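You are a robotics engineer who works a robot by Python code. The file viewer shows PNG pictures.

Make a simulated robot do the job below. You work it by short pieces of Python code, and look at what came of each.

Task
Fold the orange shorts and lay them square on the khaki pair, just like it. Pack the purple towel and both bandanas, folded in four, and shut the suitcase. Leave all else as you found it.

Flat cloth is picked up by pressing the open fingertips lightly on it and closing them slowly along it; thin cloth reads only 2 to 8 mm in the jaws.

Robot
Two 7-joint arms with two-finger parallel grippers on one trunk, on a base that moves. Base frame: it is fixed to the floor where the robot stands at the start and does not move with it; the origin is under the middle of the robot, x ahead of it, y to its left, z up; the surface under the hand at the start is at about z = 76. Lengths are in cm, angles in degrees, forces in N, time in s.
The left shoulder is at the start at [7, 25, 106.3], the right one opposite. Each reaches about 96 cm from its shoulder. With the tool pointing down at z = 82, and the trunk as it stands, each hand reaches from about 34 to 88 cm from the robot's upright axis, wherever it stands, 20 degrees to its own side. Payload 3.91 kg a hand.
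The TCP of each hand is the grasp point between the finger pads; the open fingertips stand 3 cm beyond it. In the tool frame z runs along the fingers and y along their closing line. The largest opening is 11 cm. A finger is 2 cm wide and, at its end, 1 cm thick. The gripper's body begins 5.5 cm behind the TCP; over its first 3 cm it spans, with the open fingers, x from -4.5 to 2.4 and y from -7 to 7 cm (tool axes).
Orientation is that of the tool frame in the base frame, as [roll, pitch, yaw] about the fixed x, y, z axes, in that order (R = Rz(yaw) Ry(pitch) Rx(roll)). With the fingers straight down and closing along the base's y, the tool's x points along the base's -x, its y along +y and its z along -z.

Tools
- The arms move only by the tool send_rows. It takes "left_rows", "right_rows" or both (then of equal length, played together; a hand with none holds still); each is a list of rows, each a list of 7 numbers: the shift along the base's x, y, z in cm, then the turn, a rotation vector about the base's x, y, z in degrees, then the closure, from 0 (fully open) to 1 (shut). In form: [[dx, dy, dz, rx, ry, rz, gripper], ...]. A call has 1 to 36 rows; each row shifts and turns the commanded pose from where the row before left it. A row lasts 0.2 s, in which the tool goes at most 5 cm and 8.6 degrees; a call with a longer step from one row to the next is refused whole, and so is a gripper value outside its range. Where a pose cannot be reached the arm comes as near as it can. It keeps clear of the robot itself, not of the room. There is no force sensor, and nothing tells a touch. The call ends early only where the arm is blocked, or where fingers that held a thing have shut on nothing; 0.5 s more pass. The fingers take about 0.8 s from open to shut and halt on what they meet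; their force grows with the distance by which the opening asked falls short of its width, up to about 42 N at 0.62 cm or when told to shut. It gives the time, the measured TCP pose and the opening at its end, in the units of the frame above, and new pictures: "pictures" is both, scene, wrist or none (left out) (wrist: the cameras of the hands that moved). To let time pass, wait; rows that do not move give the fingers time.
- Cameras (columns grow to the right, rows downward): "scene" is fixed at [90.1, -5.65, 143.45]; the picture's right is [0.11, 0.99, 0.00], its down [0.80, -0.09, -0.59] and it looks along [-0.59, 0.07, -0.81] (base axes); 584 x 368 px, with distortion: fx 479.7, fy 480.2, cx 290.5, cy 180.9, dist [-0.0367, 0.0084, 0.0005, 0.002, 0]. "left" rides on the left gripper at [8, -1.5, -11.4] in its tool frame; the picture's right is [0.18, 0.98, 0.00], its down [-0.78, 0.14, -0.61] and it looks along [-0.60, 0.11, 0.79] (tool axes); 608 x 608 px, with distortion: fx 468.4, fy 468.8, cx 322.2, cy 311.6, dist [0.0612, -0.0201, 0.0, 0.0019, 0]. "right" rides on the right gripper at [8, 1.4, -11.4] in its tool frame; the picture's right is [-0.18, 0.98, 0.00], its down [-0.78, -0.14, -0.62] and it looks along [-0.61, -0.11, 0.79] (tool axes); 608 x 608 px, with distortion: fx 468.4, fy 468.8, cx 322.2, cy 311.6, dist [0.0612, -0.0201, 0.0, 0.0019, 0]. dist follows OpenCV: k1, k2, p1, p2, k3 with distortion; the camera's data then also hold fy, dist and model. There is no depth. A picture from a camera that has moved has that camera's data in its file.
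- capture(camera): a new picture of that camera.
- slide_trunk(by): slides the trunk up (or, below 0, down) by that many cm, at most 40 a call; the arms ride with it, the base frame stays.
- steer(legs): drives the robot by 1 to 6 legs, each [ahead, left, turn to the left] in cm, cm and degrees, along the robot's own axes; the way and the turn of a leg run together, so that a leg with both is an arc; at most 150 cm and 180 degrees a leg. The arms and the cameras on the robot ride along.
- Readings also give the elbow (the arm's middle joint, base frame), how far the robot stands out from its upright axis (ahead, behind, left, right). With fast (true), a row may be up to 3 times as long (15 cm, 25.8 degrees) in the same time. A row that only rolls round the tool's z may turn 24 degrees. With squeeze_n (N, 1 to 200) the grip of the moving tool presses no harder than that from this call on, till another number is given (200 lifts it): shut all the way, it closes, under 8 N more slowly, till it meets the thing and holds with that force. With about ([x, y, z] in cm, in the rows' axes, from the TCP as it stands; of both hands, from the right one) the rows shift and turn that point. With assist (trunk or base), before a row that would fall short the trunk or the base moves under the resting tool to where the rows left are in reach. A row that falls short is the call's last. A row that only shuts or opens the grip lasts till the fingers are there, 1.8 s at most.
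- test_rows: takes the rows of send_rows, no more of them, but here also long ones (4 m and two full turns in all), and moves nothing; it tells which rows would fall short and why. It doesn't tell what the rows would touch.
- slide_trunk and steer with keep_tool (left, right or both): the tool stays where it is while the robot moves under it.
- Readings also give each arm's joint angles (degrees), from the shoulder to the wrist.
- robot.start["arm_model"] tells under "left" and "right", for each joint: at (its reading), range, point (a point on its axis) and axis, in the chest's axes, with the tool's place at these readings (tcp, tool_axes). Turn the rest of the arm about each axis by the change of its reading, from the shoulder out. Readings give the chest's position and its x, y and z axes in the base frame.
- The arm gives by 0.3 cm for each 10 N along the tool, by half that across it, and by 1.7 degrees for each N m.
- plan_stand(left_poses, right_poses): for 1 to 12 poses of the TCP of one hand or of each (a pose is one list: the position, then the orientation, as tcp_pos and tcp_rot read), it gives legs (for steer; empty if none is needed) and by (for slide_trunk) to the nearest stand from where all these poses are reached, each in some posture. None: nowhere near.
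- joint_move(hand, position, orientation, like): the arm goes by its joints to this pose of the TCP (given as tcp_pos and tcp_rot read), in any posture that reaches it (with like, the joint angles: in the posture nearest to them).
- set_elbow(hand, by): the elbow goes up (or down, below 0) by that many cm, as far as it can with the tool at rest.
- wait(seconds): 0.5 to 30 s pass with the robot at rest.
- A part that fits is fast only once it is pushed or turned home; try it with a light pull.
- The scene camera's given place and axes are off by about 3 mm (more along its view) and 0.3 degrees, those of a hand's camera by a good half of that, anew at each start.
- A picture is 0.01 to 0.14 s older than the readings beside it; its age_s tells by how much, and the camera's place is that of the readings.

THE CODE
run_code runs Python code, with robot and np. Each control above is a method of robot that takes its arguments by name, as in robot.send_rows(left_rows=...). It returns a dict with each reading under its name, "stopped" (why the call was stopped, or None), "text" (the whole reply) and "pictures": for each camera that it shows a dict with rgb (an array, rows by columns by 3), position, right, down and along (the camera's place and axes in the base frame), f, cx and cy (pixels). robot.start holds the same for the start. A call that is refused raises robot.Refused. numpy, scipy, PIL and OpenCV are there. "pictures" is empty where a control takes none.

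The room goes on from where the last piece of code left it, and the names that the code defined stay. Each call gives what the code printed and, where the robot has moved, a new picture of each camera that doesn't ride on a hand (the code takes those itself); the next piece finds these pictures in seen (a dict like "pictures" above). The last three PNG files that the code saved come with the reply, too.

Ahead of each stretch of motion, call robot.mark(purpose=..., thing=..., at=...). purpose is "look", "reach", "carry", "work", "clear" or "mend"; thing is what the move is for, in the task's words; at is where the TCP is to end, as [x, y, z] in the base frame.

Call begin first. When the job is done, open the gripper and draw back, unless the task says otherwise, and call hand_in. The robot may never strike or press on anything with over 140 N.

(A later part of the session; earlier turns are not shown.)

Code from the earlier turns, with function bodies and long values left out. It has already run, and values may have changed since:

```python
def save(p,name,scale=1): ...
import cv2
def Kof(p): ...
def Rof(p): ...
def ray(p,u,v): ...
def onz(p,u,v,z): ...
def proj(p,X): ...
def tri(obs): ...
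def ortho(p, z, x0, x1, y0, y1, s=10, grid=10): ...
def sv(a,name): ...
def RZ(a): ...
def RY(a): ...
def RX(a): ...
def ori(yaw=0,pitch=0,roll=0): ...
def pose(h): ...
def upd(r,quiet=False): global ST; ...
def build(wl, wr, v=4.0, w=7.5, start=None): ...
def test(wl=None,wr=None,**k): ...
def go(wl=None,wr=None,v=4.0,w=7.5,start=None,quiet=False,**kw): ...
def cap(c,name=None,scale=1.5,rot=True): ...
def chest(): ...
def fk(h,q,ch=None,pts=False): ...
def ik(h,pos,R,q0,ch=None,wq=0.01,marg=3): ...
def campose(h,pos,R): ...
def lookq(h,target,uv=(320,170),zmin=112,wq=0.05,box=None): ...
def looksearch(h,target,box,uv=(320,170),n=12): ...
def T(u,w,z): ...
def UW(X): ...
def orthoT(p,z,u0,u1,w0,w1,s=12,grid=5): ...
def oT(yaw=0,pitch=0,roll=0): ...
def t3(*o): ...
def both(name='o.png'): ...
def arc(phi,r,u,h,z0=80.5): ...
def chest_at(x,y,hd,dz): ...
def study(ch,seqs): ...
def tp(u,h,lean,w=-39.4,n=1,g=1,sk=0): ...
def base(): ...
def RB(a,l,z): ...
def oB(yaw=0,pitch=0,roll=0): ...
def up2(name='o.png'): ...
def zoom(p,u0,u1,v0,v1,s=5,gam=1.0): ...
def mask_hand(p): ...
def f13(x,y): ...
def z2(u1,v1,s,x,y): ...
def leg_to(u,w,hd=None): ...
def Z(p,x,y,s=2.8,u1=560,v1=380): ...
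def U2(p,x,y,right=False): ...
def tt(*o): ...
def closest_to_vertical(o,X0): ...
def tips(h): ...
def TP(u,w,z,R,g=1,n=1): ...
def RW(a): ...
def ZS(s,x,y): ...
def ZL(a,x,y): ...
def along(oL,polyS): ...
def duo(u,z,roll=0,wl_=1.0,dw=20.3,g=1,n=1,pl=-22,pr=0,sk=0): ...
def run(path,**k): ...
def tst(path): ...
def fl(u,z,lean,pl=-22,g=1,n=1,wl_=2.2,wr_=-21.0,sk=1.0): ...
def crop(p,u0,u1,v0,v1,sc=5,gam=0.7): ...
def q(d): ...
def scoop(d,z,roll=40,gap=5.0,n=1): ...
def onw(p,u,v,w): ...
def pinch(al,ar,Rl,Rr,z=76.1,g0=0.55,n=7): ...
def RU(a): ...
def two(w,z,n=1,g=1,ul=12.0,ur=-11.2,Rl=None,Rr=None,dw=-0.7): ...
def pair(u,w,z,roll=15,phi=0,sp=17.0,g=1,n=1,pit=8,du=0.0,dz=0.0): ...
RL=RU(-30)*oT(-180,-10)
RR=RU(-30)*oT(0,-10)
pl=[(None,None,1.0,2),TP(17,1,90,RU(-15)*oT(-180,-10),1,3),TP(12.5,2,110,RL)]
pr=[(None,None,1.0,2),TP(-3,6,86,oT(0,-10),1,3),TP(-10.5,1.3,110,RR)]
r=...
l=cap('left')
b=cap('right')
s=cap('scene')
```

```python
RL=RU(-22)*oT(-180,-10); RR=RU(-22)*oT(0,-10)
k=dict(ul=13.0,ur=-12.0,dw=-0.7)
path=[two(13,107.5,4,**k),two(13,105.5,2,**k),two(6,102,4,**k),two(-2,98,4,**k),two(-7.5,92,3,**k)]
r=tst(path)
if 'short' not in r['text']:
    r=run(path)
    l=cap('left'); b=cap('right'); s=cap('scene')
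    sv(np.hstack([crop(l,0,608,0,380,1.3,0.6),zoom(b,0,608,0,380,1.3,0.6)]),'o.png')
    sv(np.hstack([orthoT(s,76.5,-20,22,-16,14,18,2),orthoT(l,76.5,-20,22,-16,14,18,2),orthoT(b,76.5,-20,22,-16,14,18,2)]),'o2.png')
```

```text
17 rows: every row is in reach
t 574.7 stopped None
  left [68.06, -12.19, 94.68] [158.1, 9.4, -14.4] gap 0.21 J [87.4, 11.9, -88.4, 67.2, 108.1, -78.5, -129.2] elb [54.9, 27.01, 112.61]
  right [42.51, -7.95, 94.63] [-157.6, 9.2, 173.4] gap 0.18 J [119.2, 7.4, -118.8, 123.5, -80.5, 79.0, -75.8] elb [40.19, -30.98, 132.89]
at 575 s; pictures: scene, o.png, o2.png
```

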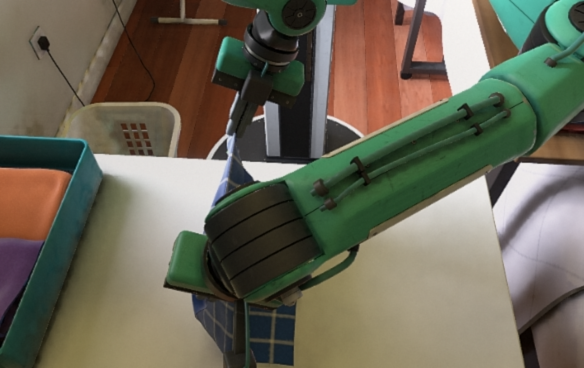

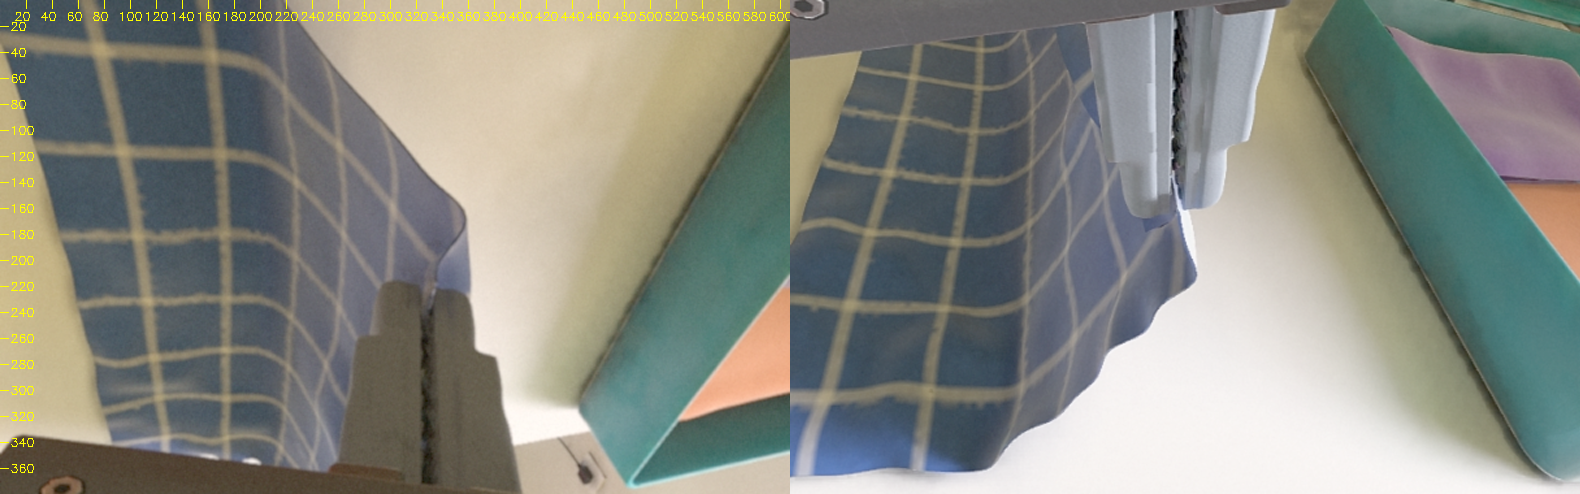

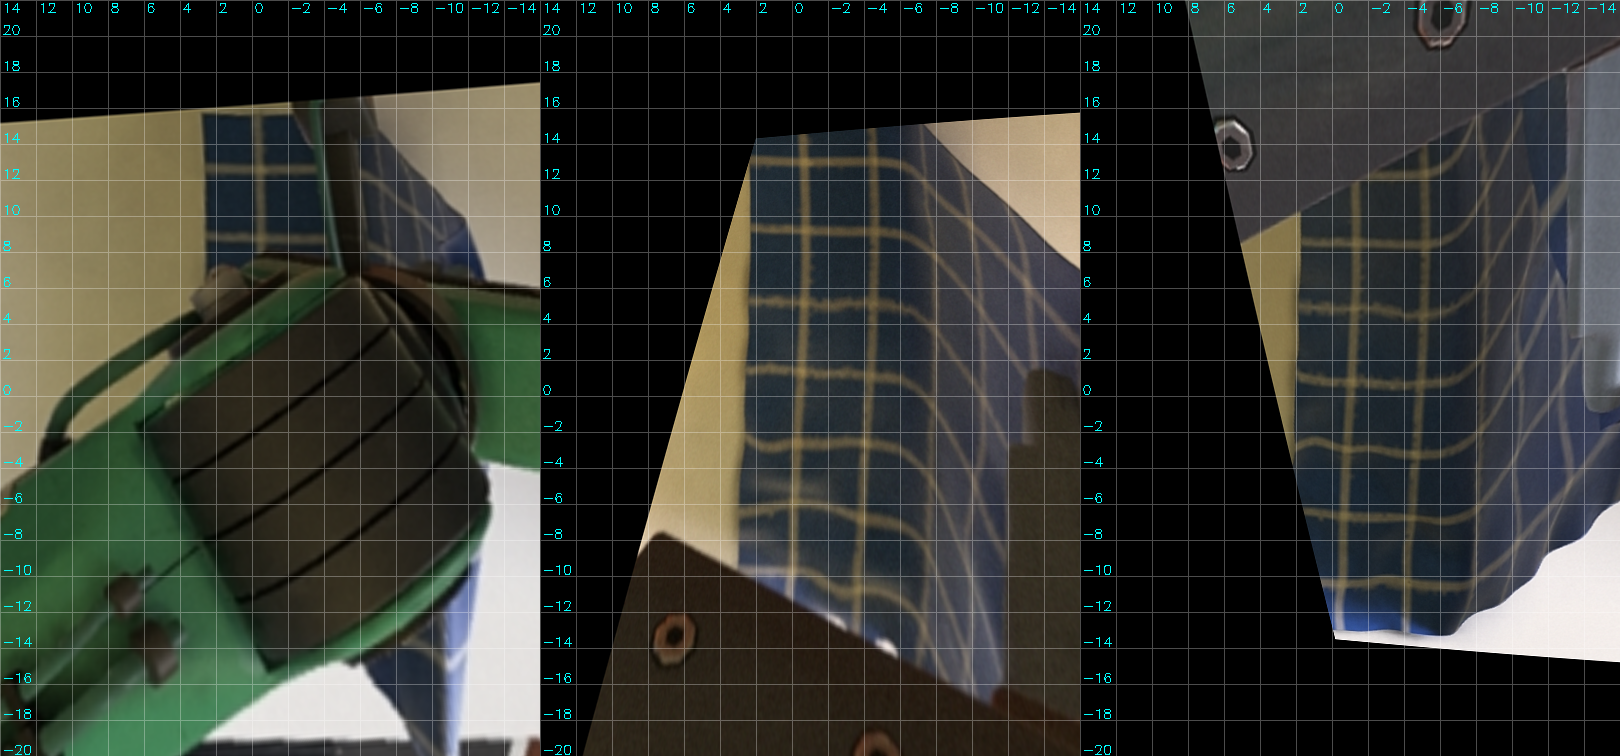

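```python
k=dict(ul=13.4,ur=-11.9,dw=-0.7)
path=[two(-11.5,88,3,**k),two(-7,85,2,**k),two(-2,81.8,3,**k),two(0.8,79.6,2,**k)]
r=tst(path)
if 'short' not in r['text']:
    r=run(path)
    l=cap('left'); b=cap('right'); s=cap('scene')
    sv(np.hstack([crop(l,0,608,0,380,1.3,0.6),zoom(b,0,608,0,380,1.3,0.6)]),'o.png')
    sv(np.hstack([orthoT(s,76.8,-20,22,-16,14,18,2),orthoT(l,76.8,-20,22,-16,14,18,2),orthoT(b,76.8,-20,22,-16,14,18,2)]),'o2.png')
```

```text
10 rows: every row is in reach
t 577.5 stopped None
  left [69.95, -3.65, 82.27] [157.5, 9.6, -14.4] gap 0.21 J [77.9, 20.2, -91.6, 68.4, 104.8, -71.9, -138.8] elb [53.79, 32.99, 106.32]
  right [44.0, 0.44, 82.35] [-157.5, 9.6, 173.1] gap 0.18 J [104.0, -8.3, -124.3, 108.6, -88.7, 75.9, -69.1] elb [45.19, -20.9, 122.79]
at 578 s; pictures: scene, o.png, o2.png
```

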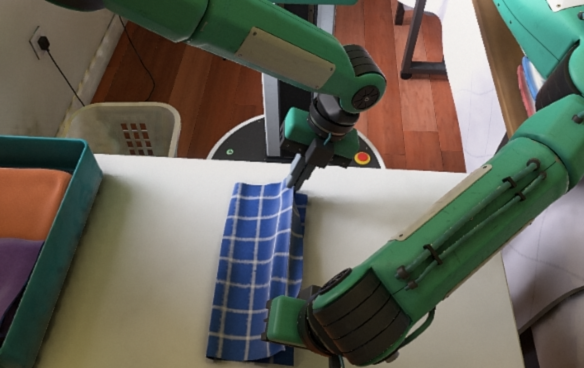

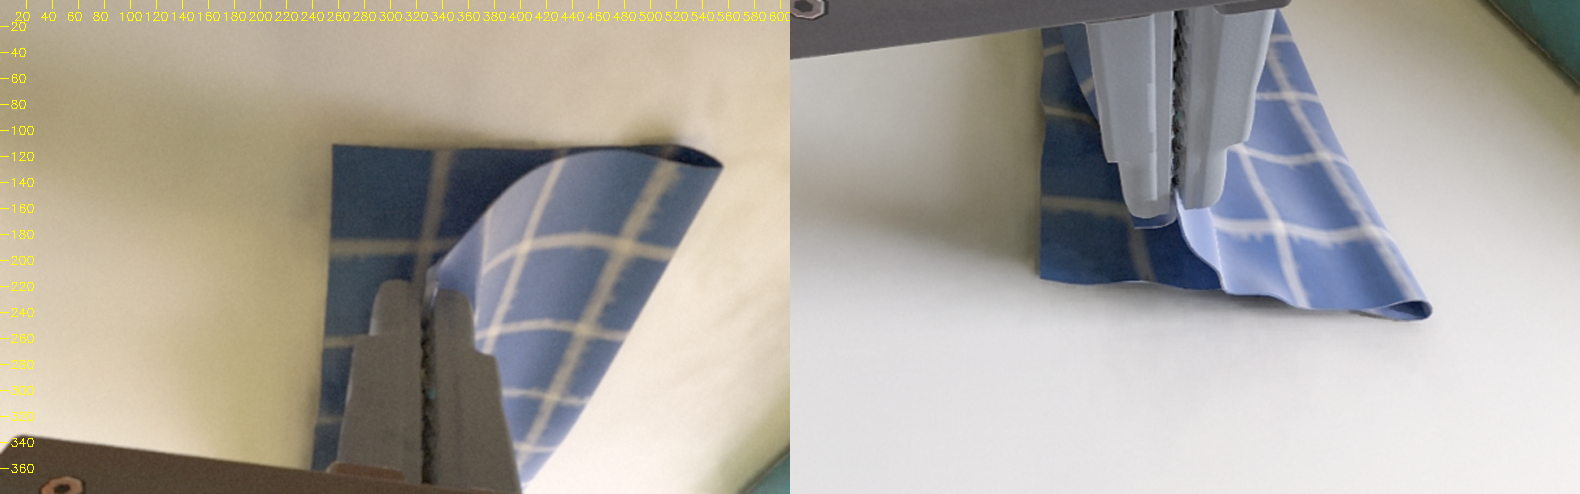

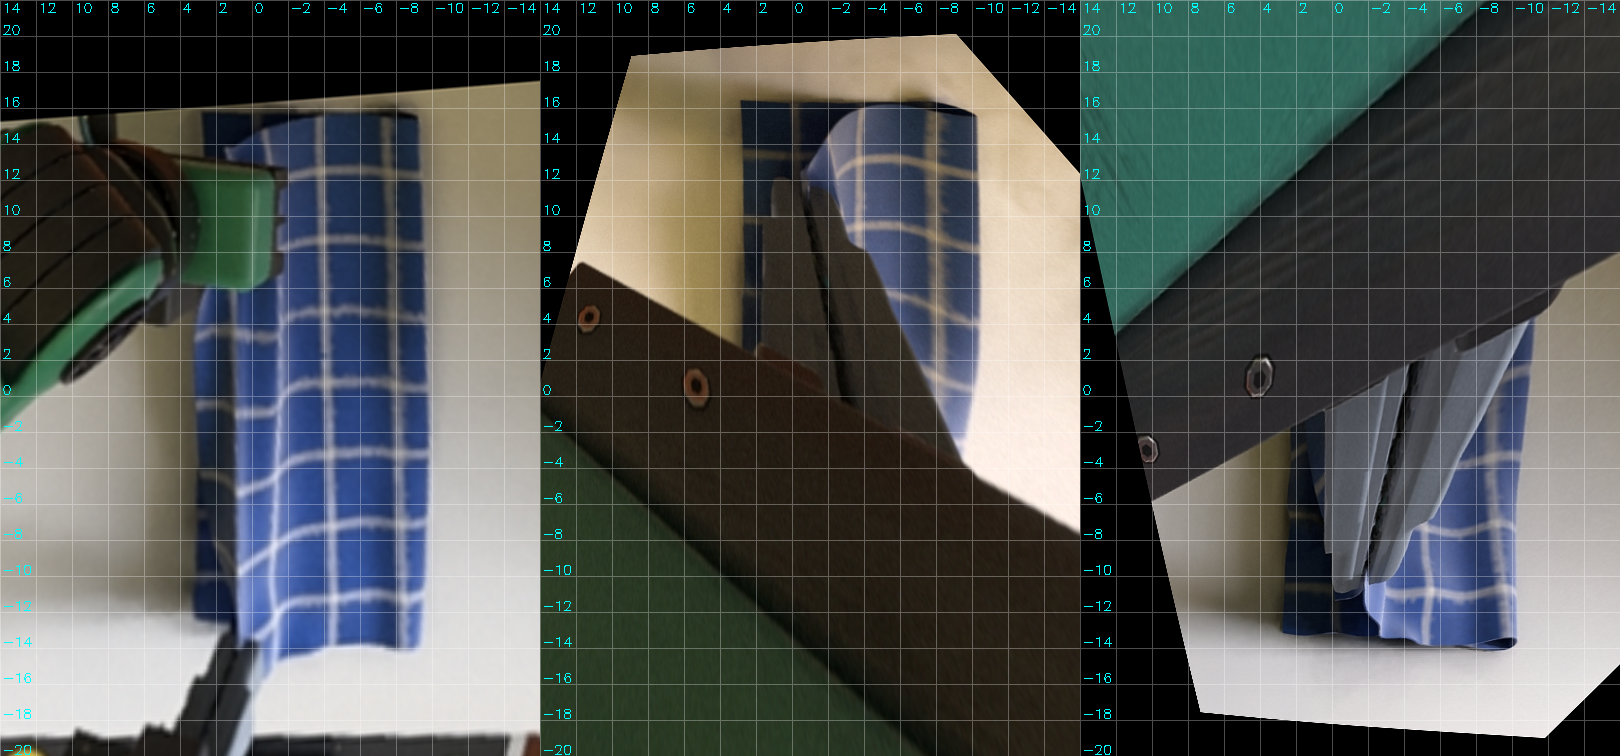

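```python
k=dict(ul=13.6,ur=-11.6,dw=-0.8)
path=[two(-6,84.5,2,**k),two(-12.5,86.3,3,**k),two(-8.5,82.3,2,**k),two(-4,79.2,2,**k),two(-0.9,78.0,2,**k)]
r=run(path)
l=cap('left'); b=cap('right'); s=cap('scene')
sv(np.hstack([crop(l,0,608,0,380,1.3,0.6),zoom(b,0,608,0,380,1.3,0.6)]),'o.png')
sv(np.hstack([orthoT(s,76.8,-20,22,-16,14,18,2),orthoT(l,76.8,-20,22,-16,14,18,2),orthoT(b,76.8,-20,22,-16,14,18,2)]),'o2.png')
```

```text
t 580.3 stopped None
  left [69.89, -5.64, 80.7] [157.6, 9.1, -14.1] gap 0.21 J [77.1, 17.4, -92.6, 65.8, 104.2, -70.1, -138.7] elb [53.9, 31.01, 105.71]
  right [44.06, -1.63, 80.69] [-157.7, 9.2, 173.2] gap 0.18 J [102.0, -5.8, -126.1, 109.8, -91.9, 75.1, -69.2] elb [45.41, -22.81, 121.51]
at 580 s; pictures: scene, o.png, o2.png
```

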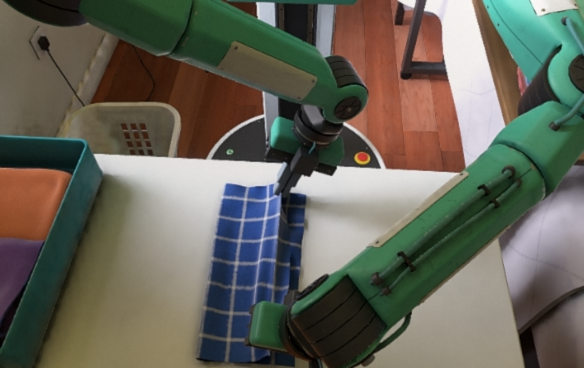

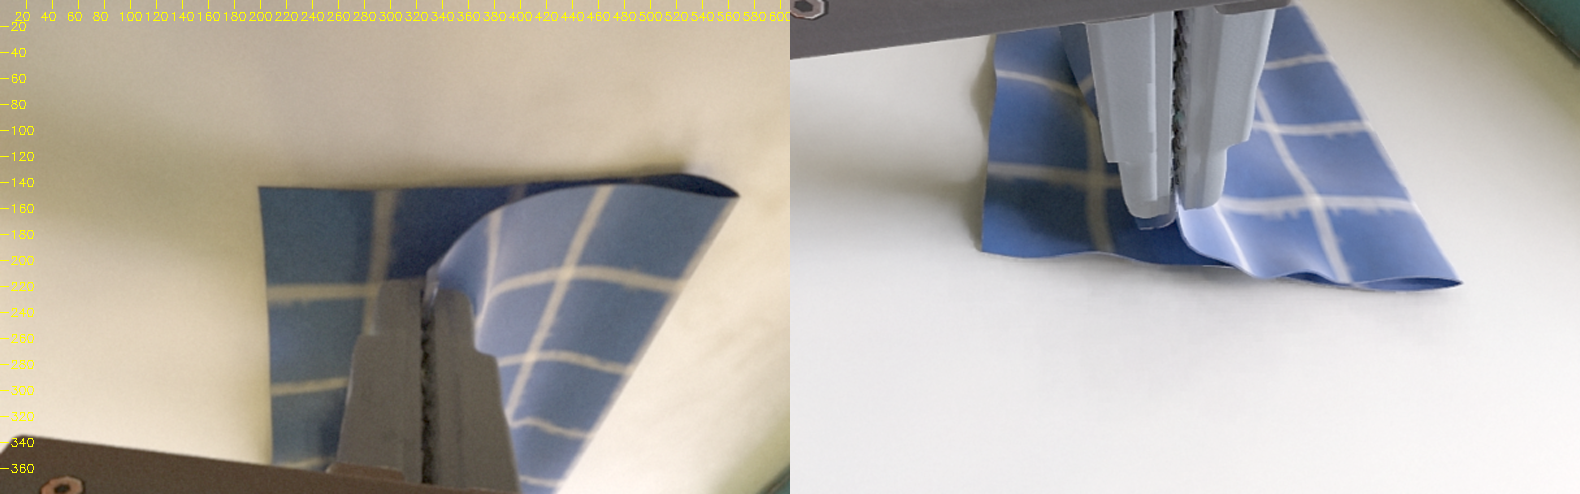

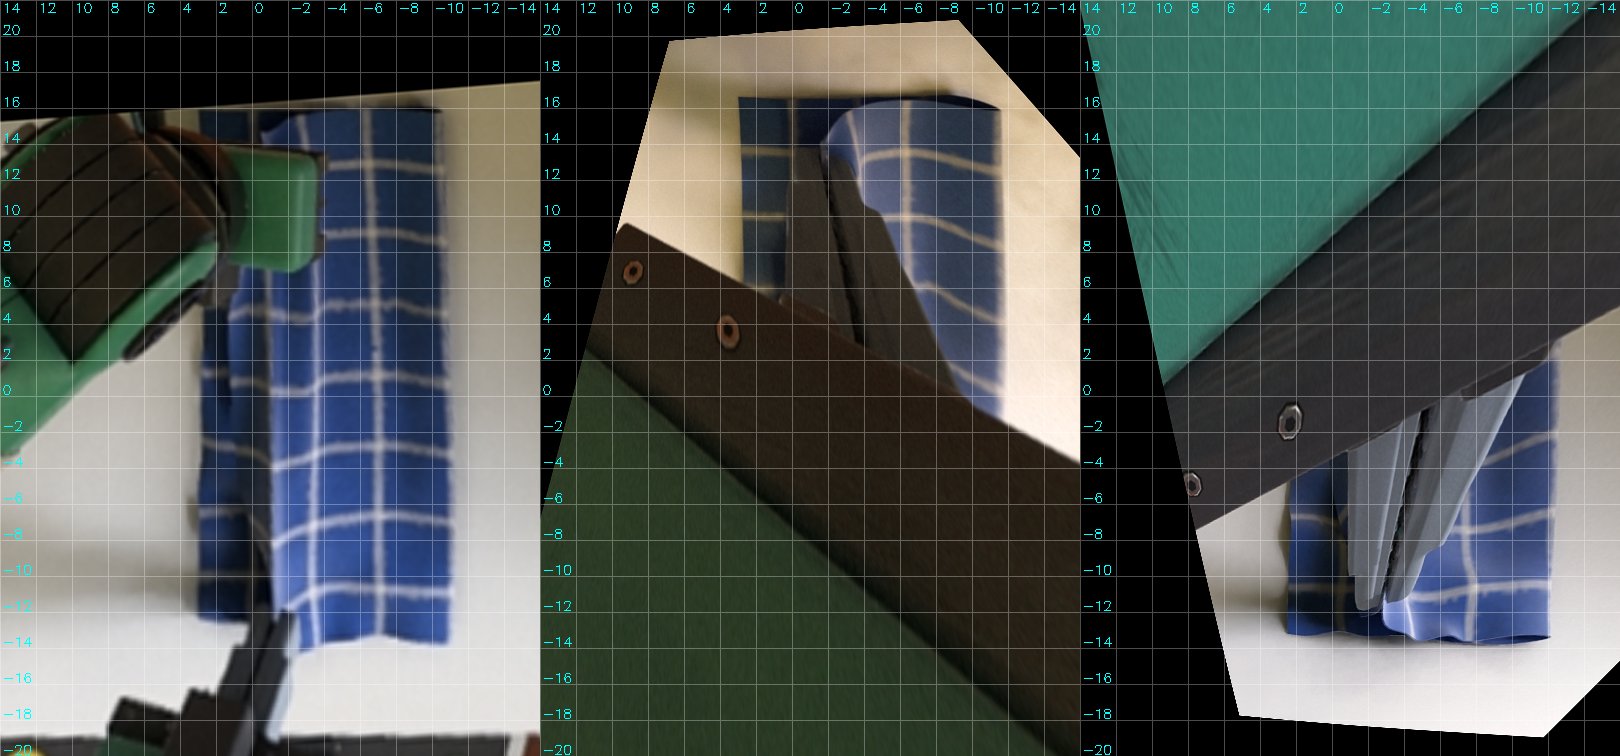

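```python
RL2=RU(5)*oT(-180,-10); RR2=RU(5)*oT(0,-10)
k=dict(ul=13.7,ur=-11.5,dw=-0.7,Rl=RL2,Rr=RR2)
r=run([two(-0.9,77.0,4,**k)],quiet=True)
robot.mark(purpose='clear',thing='blue bandana',at=[float(x) for x in TP(13.7,2,84,RL2)[0]])
r=run([two(1.3,76.8,6,g=0.55,**k),two(2.0,84,2,g=0.55,**k)])
l=cap('left'); b=cap('right'); s=cap('scene')
sv(np.hstack([crop(l,0,608,0,380,1.3,0.6),zoom(b,0,608,0,380,1.3,0.6)]),'o.png')
sv(np.hstack([orthoT(s,76.8,-20,22,-16,14,18,2),orthoT(l,76.8,-20,22,-16,14,18,2),orthoT(b,76.8,-20,22,-16,14,18,2)]),'o2.png')
```

```text
t 584.4 stopped None
  left [70.51, -3.93, 87.03] [-174.7, 9.4, -9.4] gap 5.01 J [88.7, 9.8, -102.0, 63.5, 98.6, -88.2, -126.6] elb [54.91, 25.61, 113.29]
  right [44.25, 0.16, 86.85] [174.8, 9.7, 169.0] gap 4.98 J [106.1, 8.9, -119.3, 122.0, -102.9, 58.2, -63.9] elb [43.1, -32.59, 124.7]
at 584 s; pictures: scene, o.png, o2.png
```

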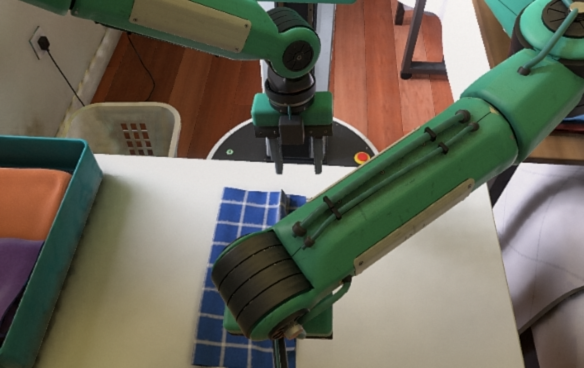

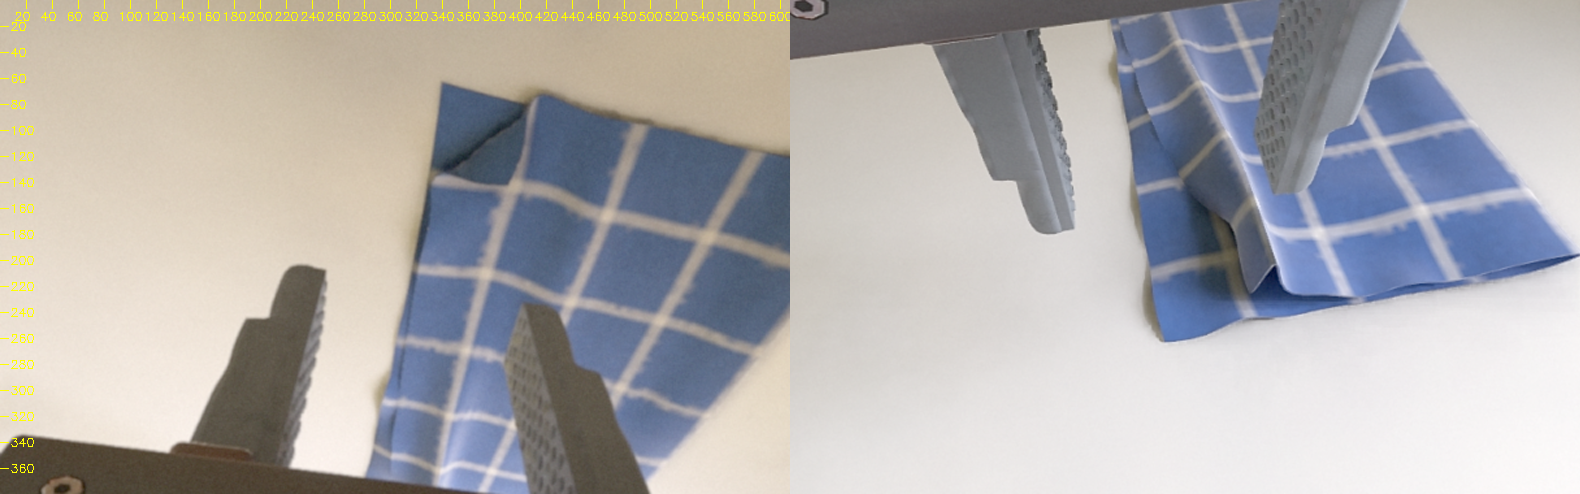

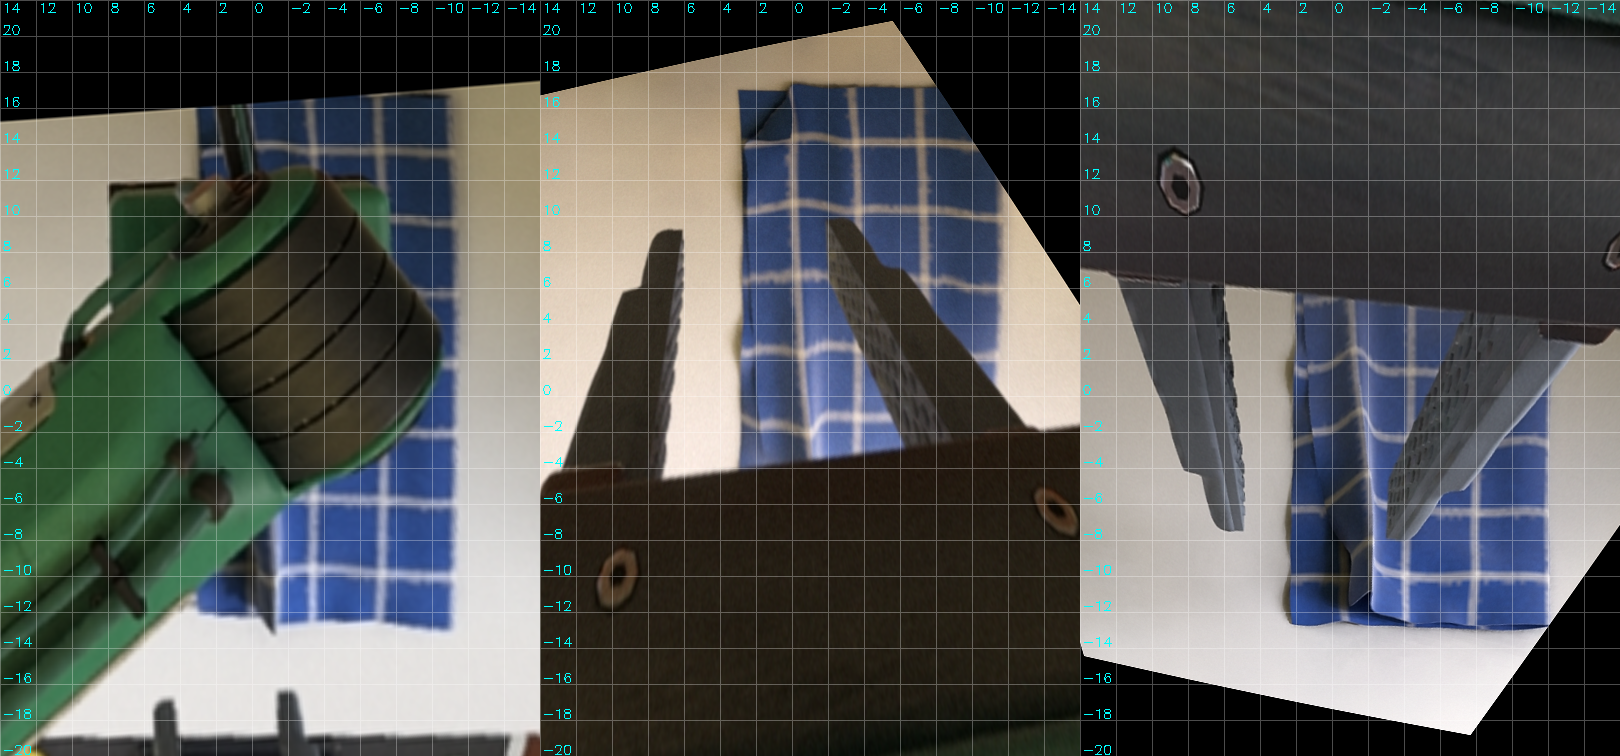

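```python
sv(np.hstack([crop(l,310,450,45,175,6,0.6),cv2.resize(zoom(b,190,360,90,230,5,0.65),(947,780))]),'o.png')
```

```text
at 584 s; pictures: o.png
```

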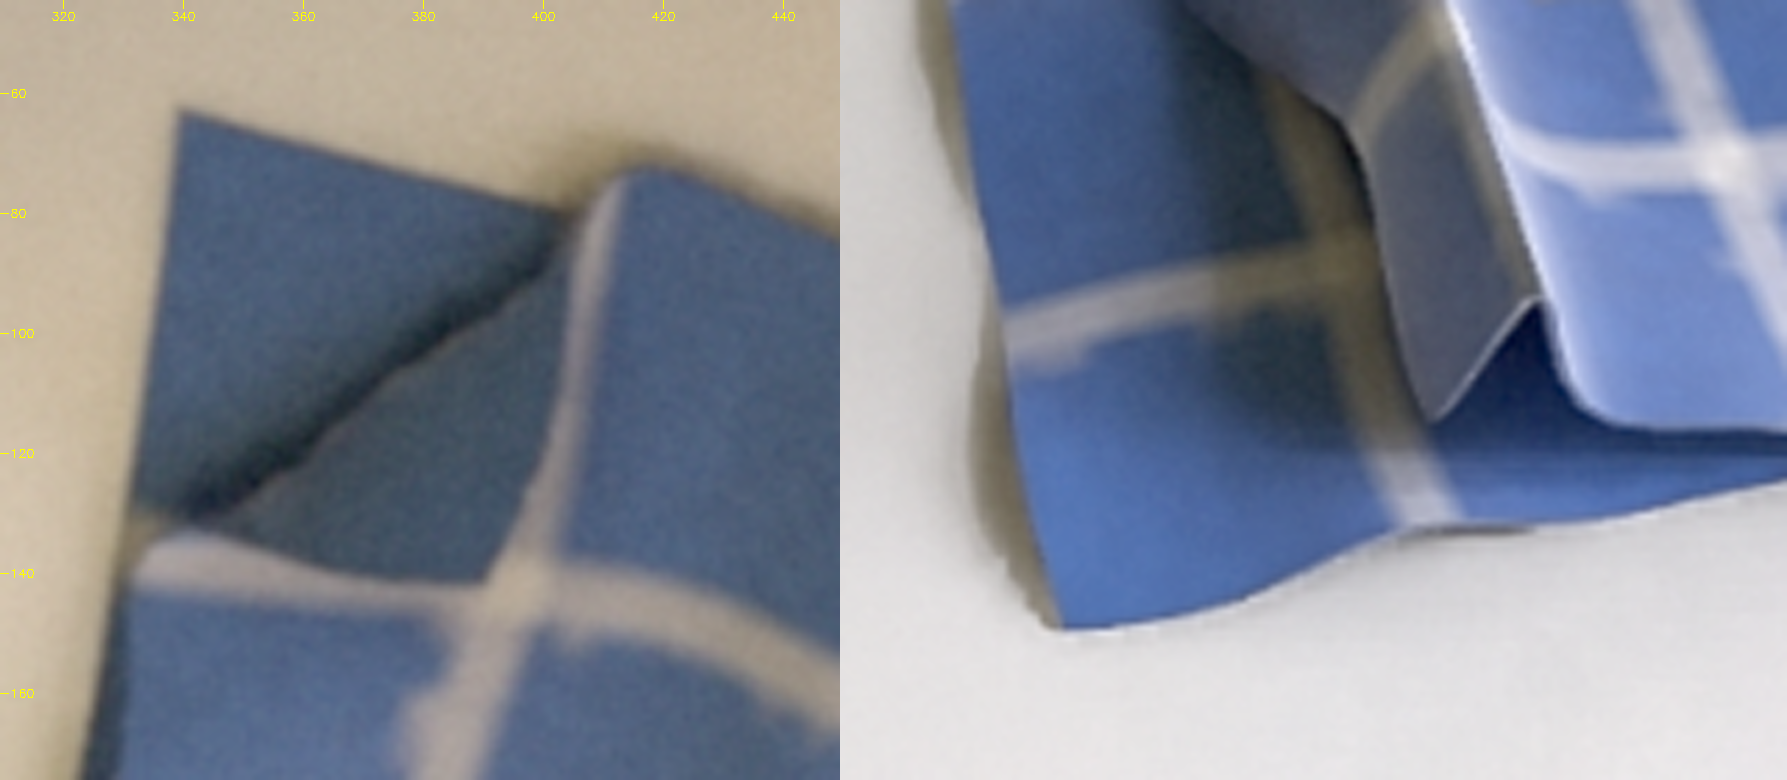

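```python
Rr=oT(0,-5,0)
robot.mark(purpose='mend',thing='blue bandana',at=[float(x) for x in TP(-11.2,0.5,79,Rr)[0]])
r=go(None,[TP(-11.2,-1.5,80,Rr,0.68,2),TP(-11.2,-1.5,77.25,Rr,0.68,2),(None,None,1.0,5),TP(-11.4,0.2,79.2,oT(0,-5,10),1,2)])
b0=cap('right')
r=go(None,[TP(-11.4,1.4,79.6,oT(0,-5,10),0.62,2),TP(-11.4,1.5,84,oT(0,-5,5),0.6,2)])
b=cap('right')
sv(np.hstack([zoom(b0,100,550,30,380,1.8,0.65),zoom(b,100,550,30,380,1.8,0.65)]),'o.png')
sv(orthoT(b,76.8,-18,6,-16,8,26,2),'o2.png')
```

```text
t 588.2 stopped None
  left [70.51, -3.9, 87.02] [-174.7, 9.4, -9.3] gap 5.01 J [88.9, 9.8, -101.9, 63.6, 98.7, -88.3, -126.6] elb [54.91, 25.61, 113.19]
  right [44.46, -1.39, 82.2] [170.5, 5.2, 169.2] gap 0.18 J [100.5, 13.2, -122.9, 120.4, -106.7, 51.4, -68.1] elb [43.01, -35.6, 120.53]
t 590.3 stopped None
  left [70.51, -3.88, 87.04] [-174.7, 9.4, -9.3] gap 5.01 J [88.8, 9.8, -101.9, 63.5, 98.6, -88.3, -126.6] elb [54.91, 25.61, 113.19]
  right [44.8, 0.15, 86.99] [174.5, 5.1, 169.6] gap 4.26 J [105.8, 10.2, -118.7, 119.5, -96.1, 56.4, -71.1] elb [42.91, -33.42, 124.4]
at 590 s; pictures: scene, o.png, o2.png
```

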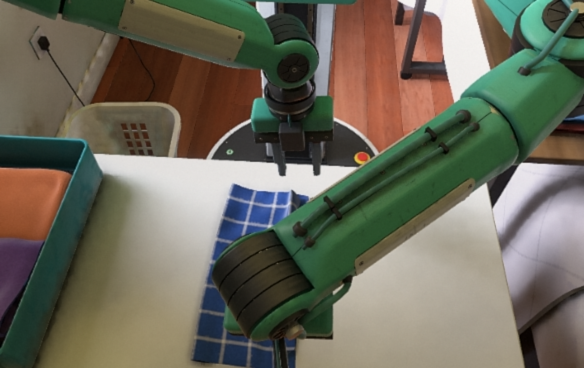

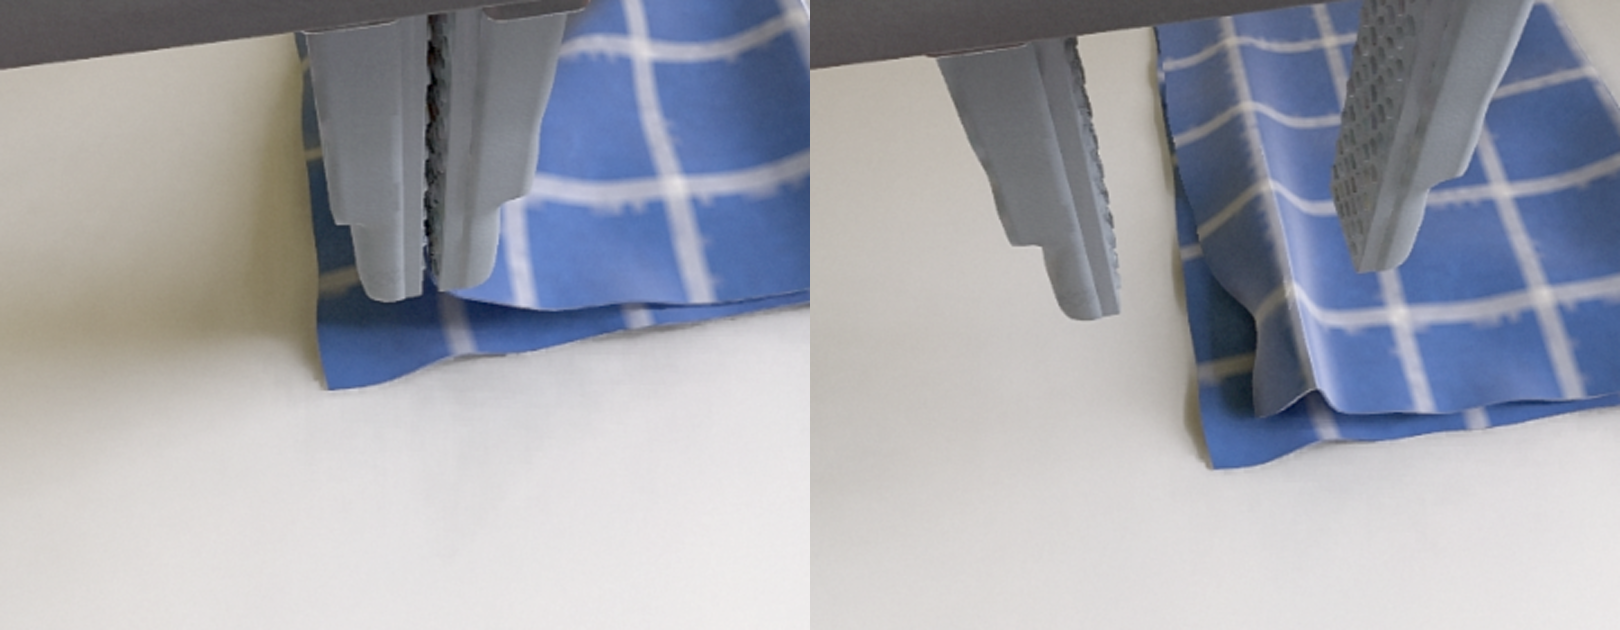

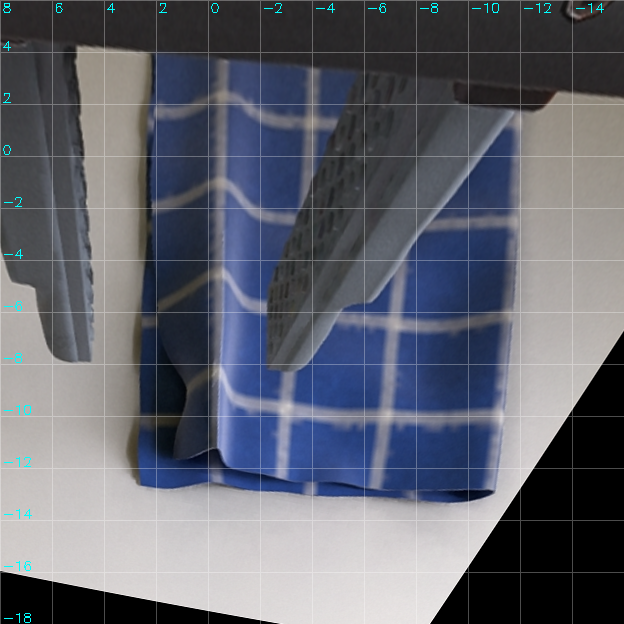

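```python
RL=oT(-90,-8,3); RR=oT(-90,20,3)
robot.mark(purpose='reach',thing='blue bandana',at=[float(x) for x in TP(-11.6,0.9,76.2,RL)[0]])
pl=[TP(6,8,88,oT(-140,-10),0.6),TP(-8,4,85,oT(-98,-8,2),0.6),TP(-11.5,1.0,81,RL,0.6)]
pr=[TP(-11.5,-11,86,oT(-40,8,0),0.6),TP(-11.8,-11,84,oT(-82,18,2),0.6),TP(-11.9,-9.6,81,RR,0.6)]
r=test(pl,pr)
if 'short' not in r['text']:
    r=go(pl,pr)
    l=cap('left'); b=cap('right'); s=cap('scene')
    sv(np.hstack([crop(l,0,608,0,380,1.3,0.65),crop(b,0,608,0,380,1.3,0.65)]),'o.png')
    sv(np.hstack([orthoT(l,76.8,-18,-2,-8,8,32,2),orthoT(b,76.8,-18,-2,-18,-2,32,2)]),'o2.png')
```

```text
14 rows: every row is in reach
t 594.2 stopped None
  left [44.83, 0.33, 83.91] [176.7, 8.0, 79.3] gap 4.41 J [87.5, 27.2, -107.4, 124.1, 72.5, -68.7, 10.0] elb [53.69, 37.7, 112.21]
  right [42.22, -11.51, 83.83] [177.2, -20.3, 79.6] gap 4.26 J [100.2, 37.8, -125.2, 130.2, -109.2, 42.9, 7.5] elb [33.72, -50.01, 119.1]
at 594 s; pictures: scene, o.png, o2.png
```

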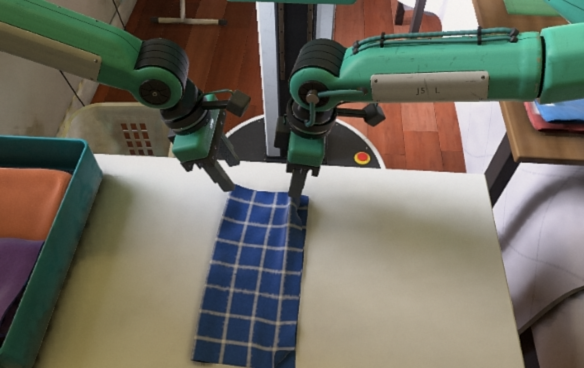

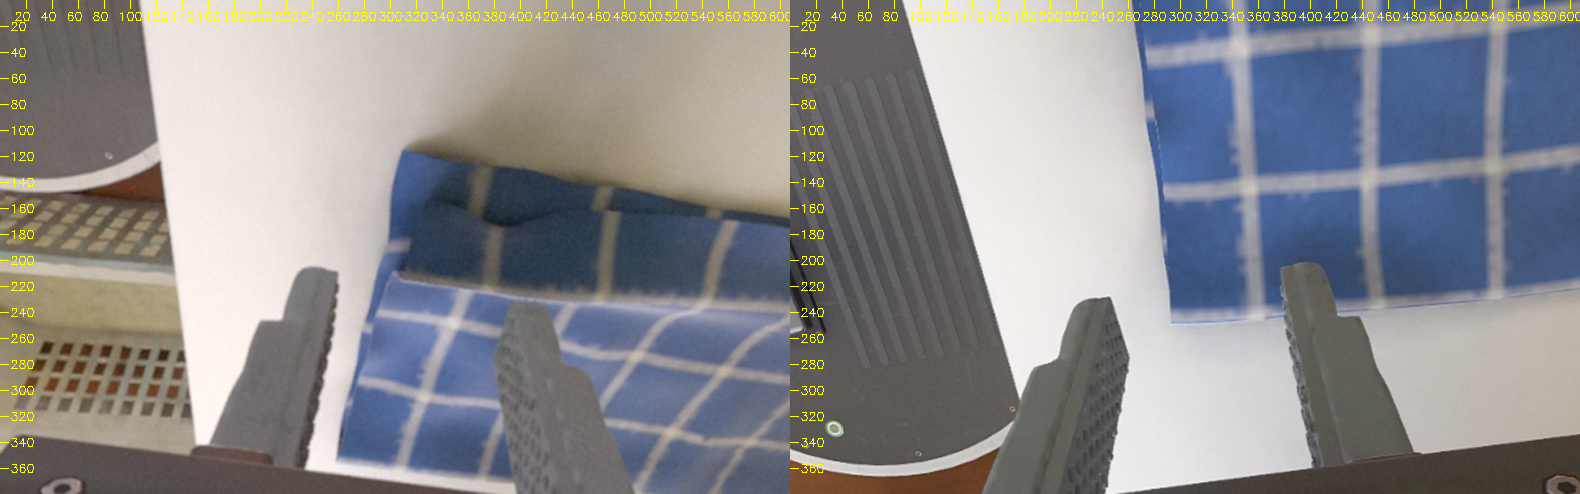

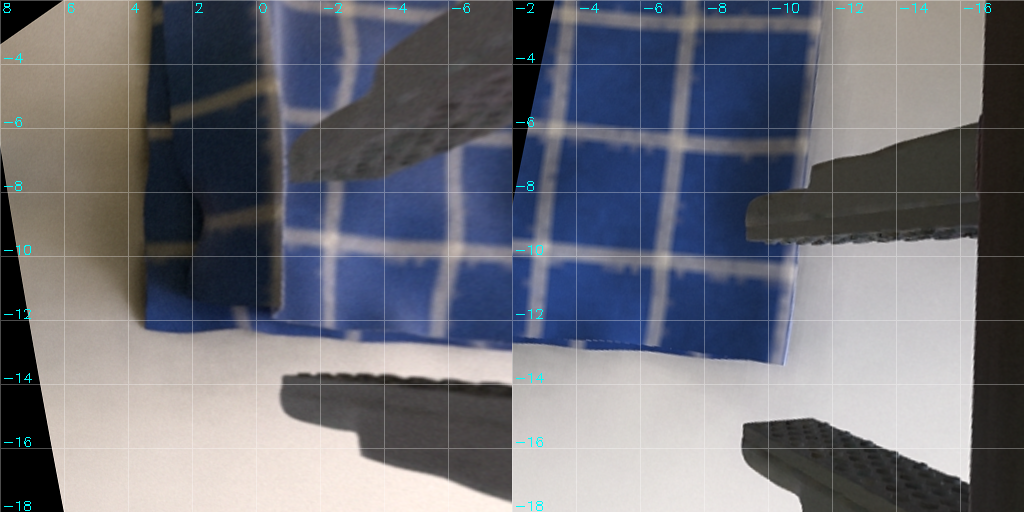

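```python
wl=[TP(-11.1,0.8,78.5,RL,0.6,1),TP(-11.1,0.8,76.05,RL,0.6,2),(None,None,0.88,6),(None,None,1.0,3)]
wr=[TP(-12.1,-9.2,78.7,RR,0.6,1),TP(-12.1,-9.2,76.3,RR,0.6,2),(None,None,0.88,6),(None,None,1.0,3)]
r=go(wl,wr)
print(UW(tips('left')),UW(tips('right')))
l=cap('left'); b=cap('right')
sv(np.hstack([crop(l,150,500,100,380,2.2,0.65),crop(b,150,500,100,380,2.2,0.65)]),'o.png')
```

```text
t 603.7 stopped None
  left [45.16, -0.01, 79.15] [177.2, 8.1, 79.6] gap 0.81 J [82.6, 26.1, -109.9, 120.1, 67.6, -66.2, 9.3] elb [53.51, 37.1, 109.12]
  right [42.08, -11.05, 79.4] [176.7, -20.0, 79.4] gap 0.45 J [93.9, 35.9, -126.2, 127.4, -117.5, 42.3, 11.3] elb [34.91, -49.1, 115.62]
[-11.09   0.74  76.18] [-12.08  -9.23  76.59]
at 604 s; pictures: scene, o.png
```

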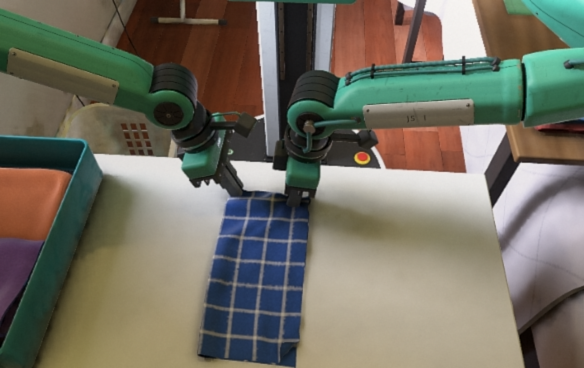

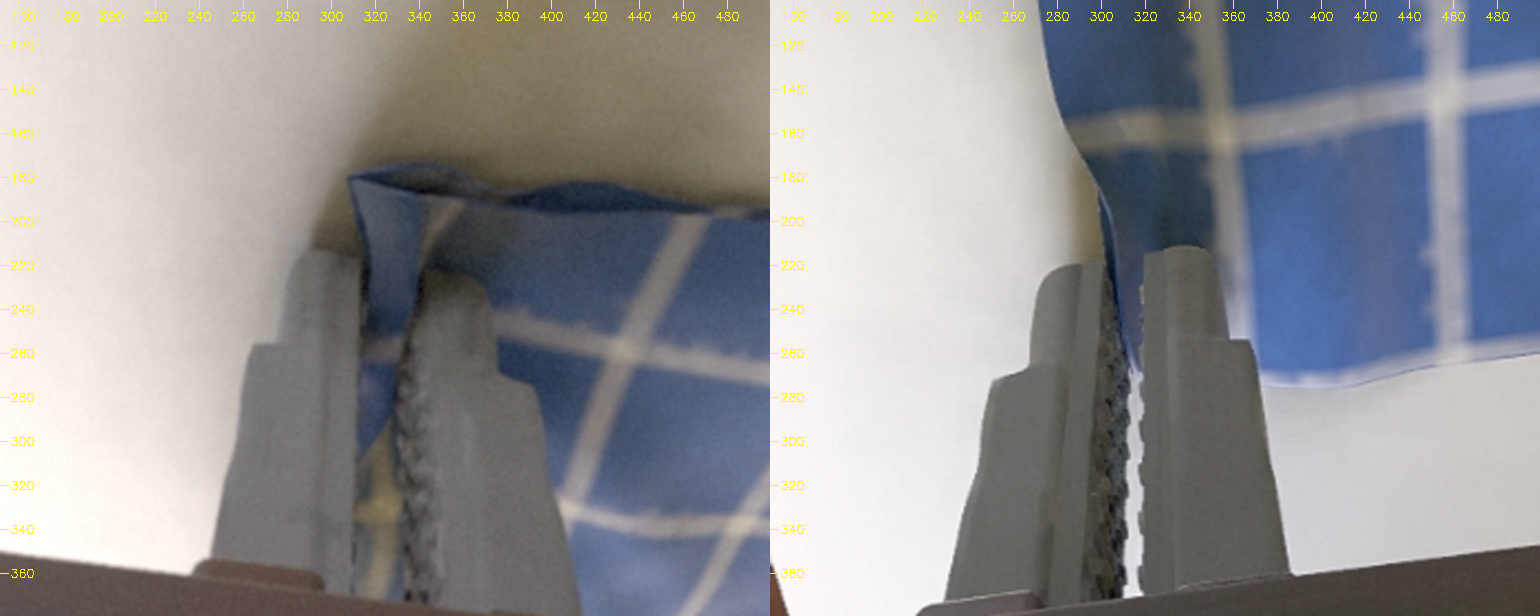

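```python
def pb(u,w,z,roll=10,phi=0,sp=10.1,g=1,n=1,du=-0.7,dz=0.2,pl_=-8,pr_=20):
    d=np.array([-np.sin(np.radians(phi)),np.cos(np.radians(phi))])*sp/2
    return (TP(u+d[0],w+d[1],z,oT(-90+phi,pl_,roll),g,n),TP(u-d[0]+du,w-d[1],z+dz,oT(-90+phi,pr_,roll),g,n))
robot.mark(purpose='carry',thing='blue bandana',at=[float(x) for x in pb(-8,-45,110)[0][0]])
path=[pb(-9.5,-4.3,81,5,n=2),pb(-3,-6,98,10,3),pb(0,-9,113,10,15)]
r=tst(path)
if 'short' not in r['text']:
    r=run(path)
    upd(robot.wait(seconds=0.6),True)
    l=cap('left'); b=cap('right'); s=cap('scene')
    sv(np.hstack([crop(l,0,608,0,380,1.3,0.65),crop(b,0,608,0,380,1.3,0.65)]),'o.png')
    sv(crop(s,130,330,40,280,4,0.55),'s.png')
```

```text
11 rows: every row is in reach
t 607.0 stopped None
  left [53.46, -6.58, 115.7] [170.1, 7.9, 94.3] gap 0.78 J [114.0, 19.2, -86.8, 102.9, 103.4, -89.3, 10.4] elb [51.41, 32.7, 130.11]
  right [53.65, -17.94, 115.58] [170.4, -19.9, 94.6] gap 0.18 J [123.7, 44.5, -103.4, 108.1, -57.9, 72.0, -42.5] elb [26.01, -52.0, 130.59]
at 608 s; pictures: scene, o.png, s.png
```

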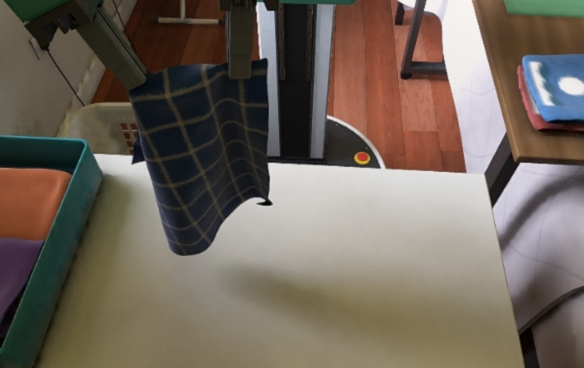

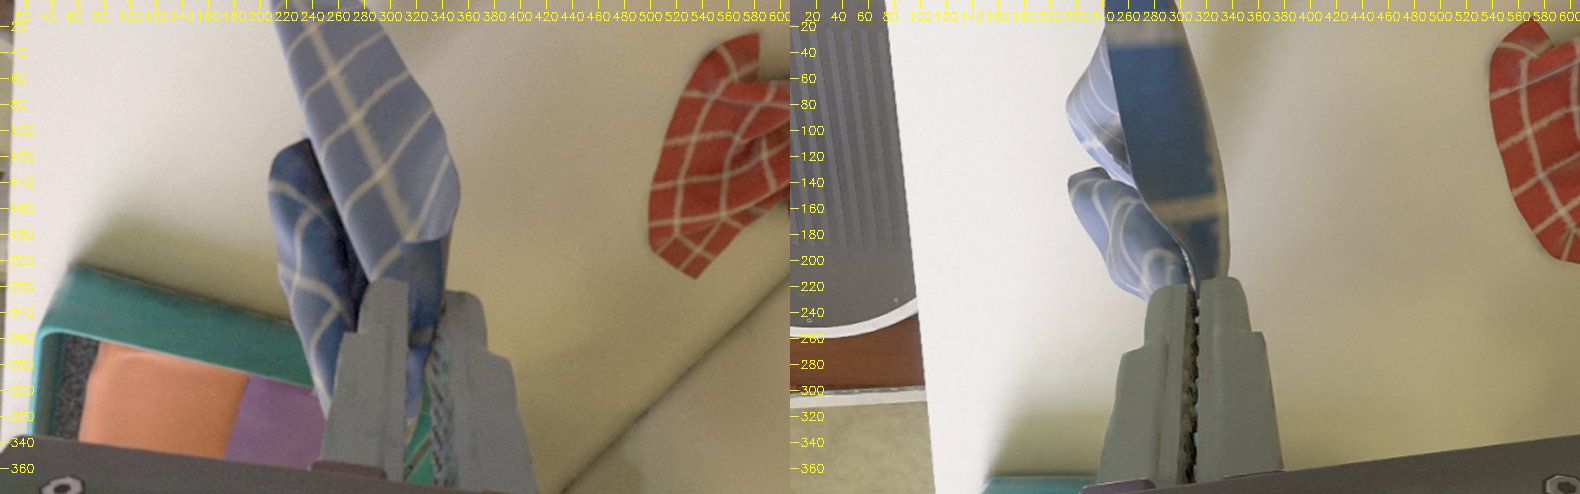

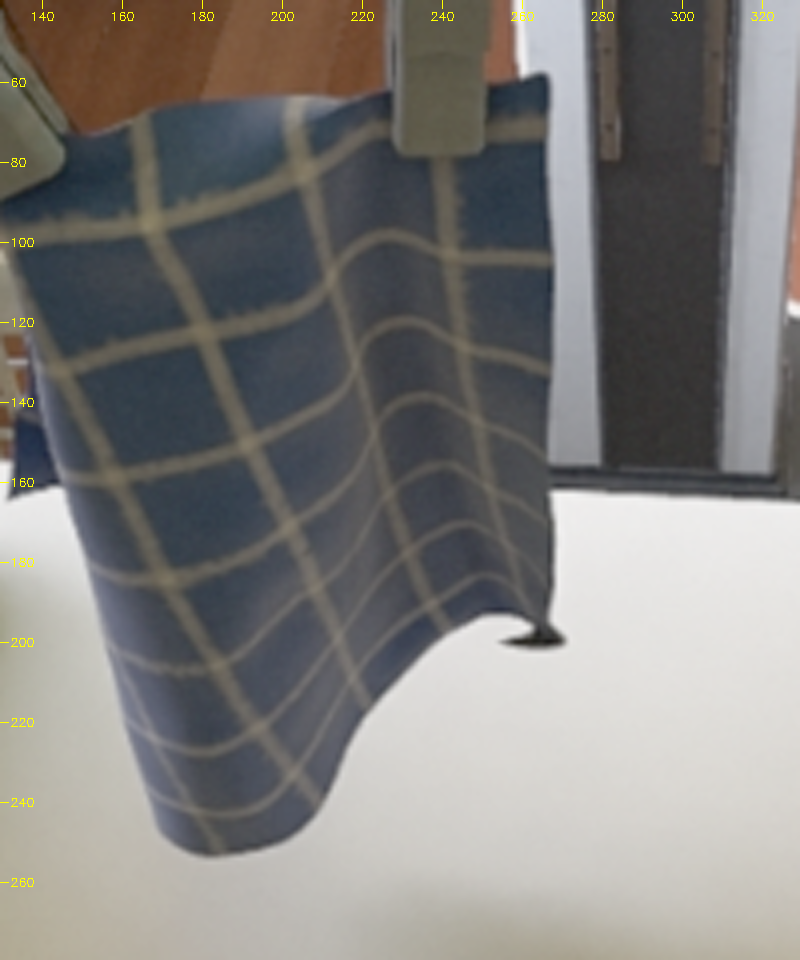

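```python
l=cap('left'); b=cap('right'); s=cap('scene')
sv(np.hstack([crop(l,170,380,0,345,2.8,0.55),crop(b,180,390,0,345,2.8,0.55)]),'o.png')
sv(crop(s,100,300,40,280,4,0.5),'s.png')
for z in (92,95,98,101): 
    X=onz(s,131,163,z); print(z,np.round(UW(X),1),np.round(proj(l,X)),np.round(proj(b,X)))
print(UW(tips('left')),UW(tips('right')))
```

```text
92 [ -5.3 -21.1  92. ] [[153. 222.]] [[222. 292.]]
95 [ -3.  -19.6  95. ] [[184. 240.]] [[248. 283.]]
98 [ -0.7 -18.2  98. ] [[218. 259.]] [[280. 273.]]
101 [  1.6 -16.7 101. ] [[256. 280.]] [[319. 260.]]
[ -1.38  -4.05 112.79] [  0.58 -13.83 112.8 ]
at 610 s; pictures: o.png, s.png
```

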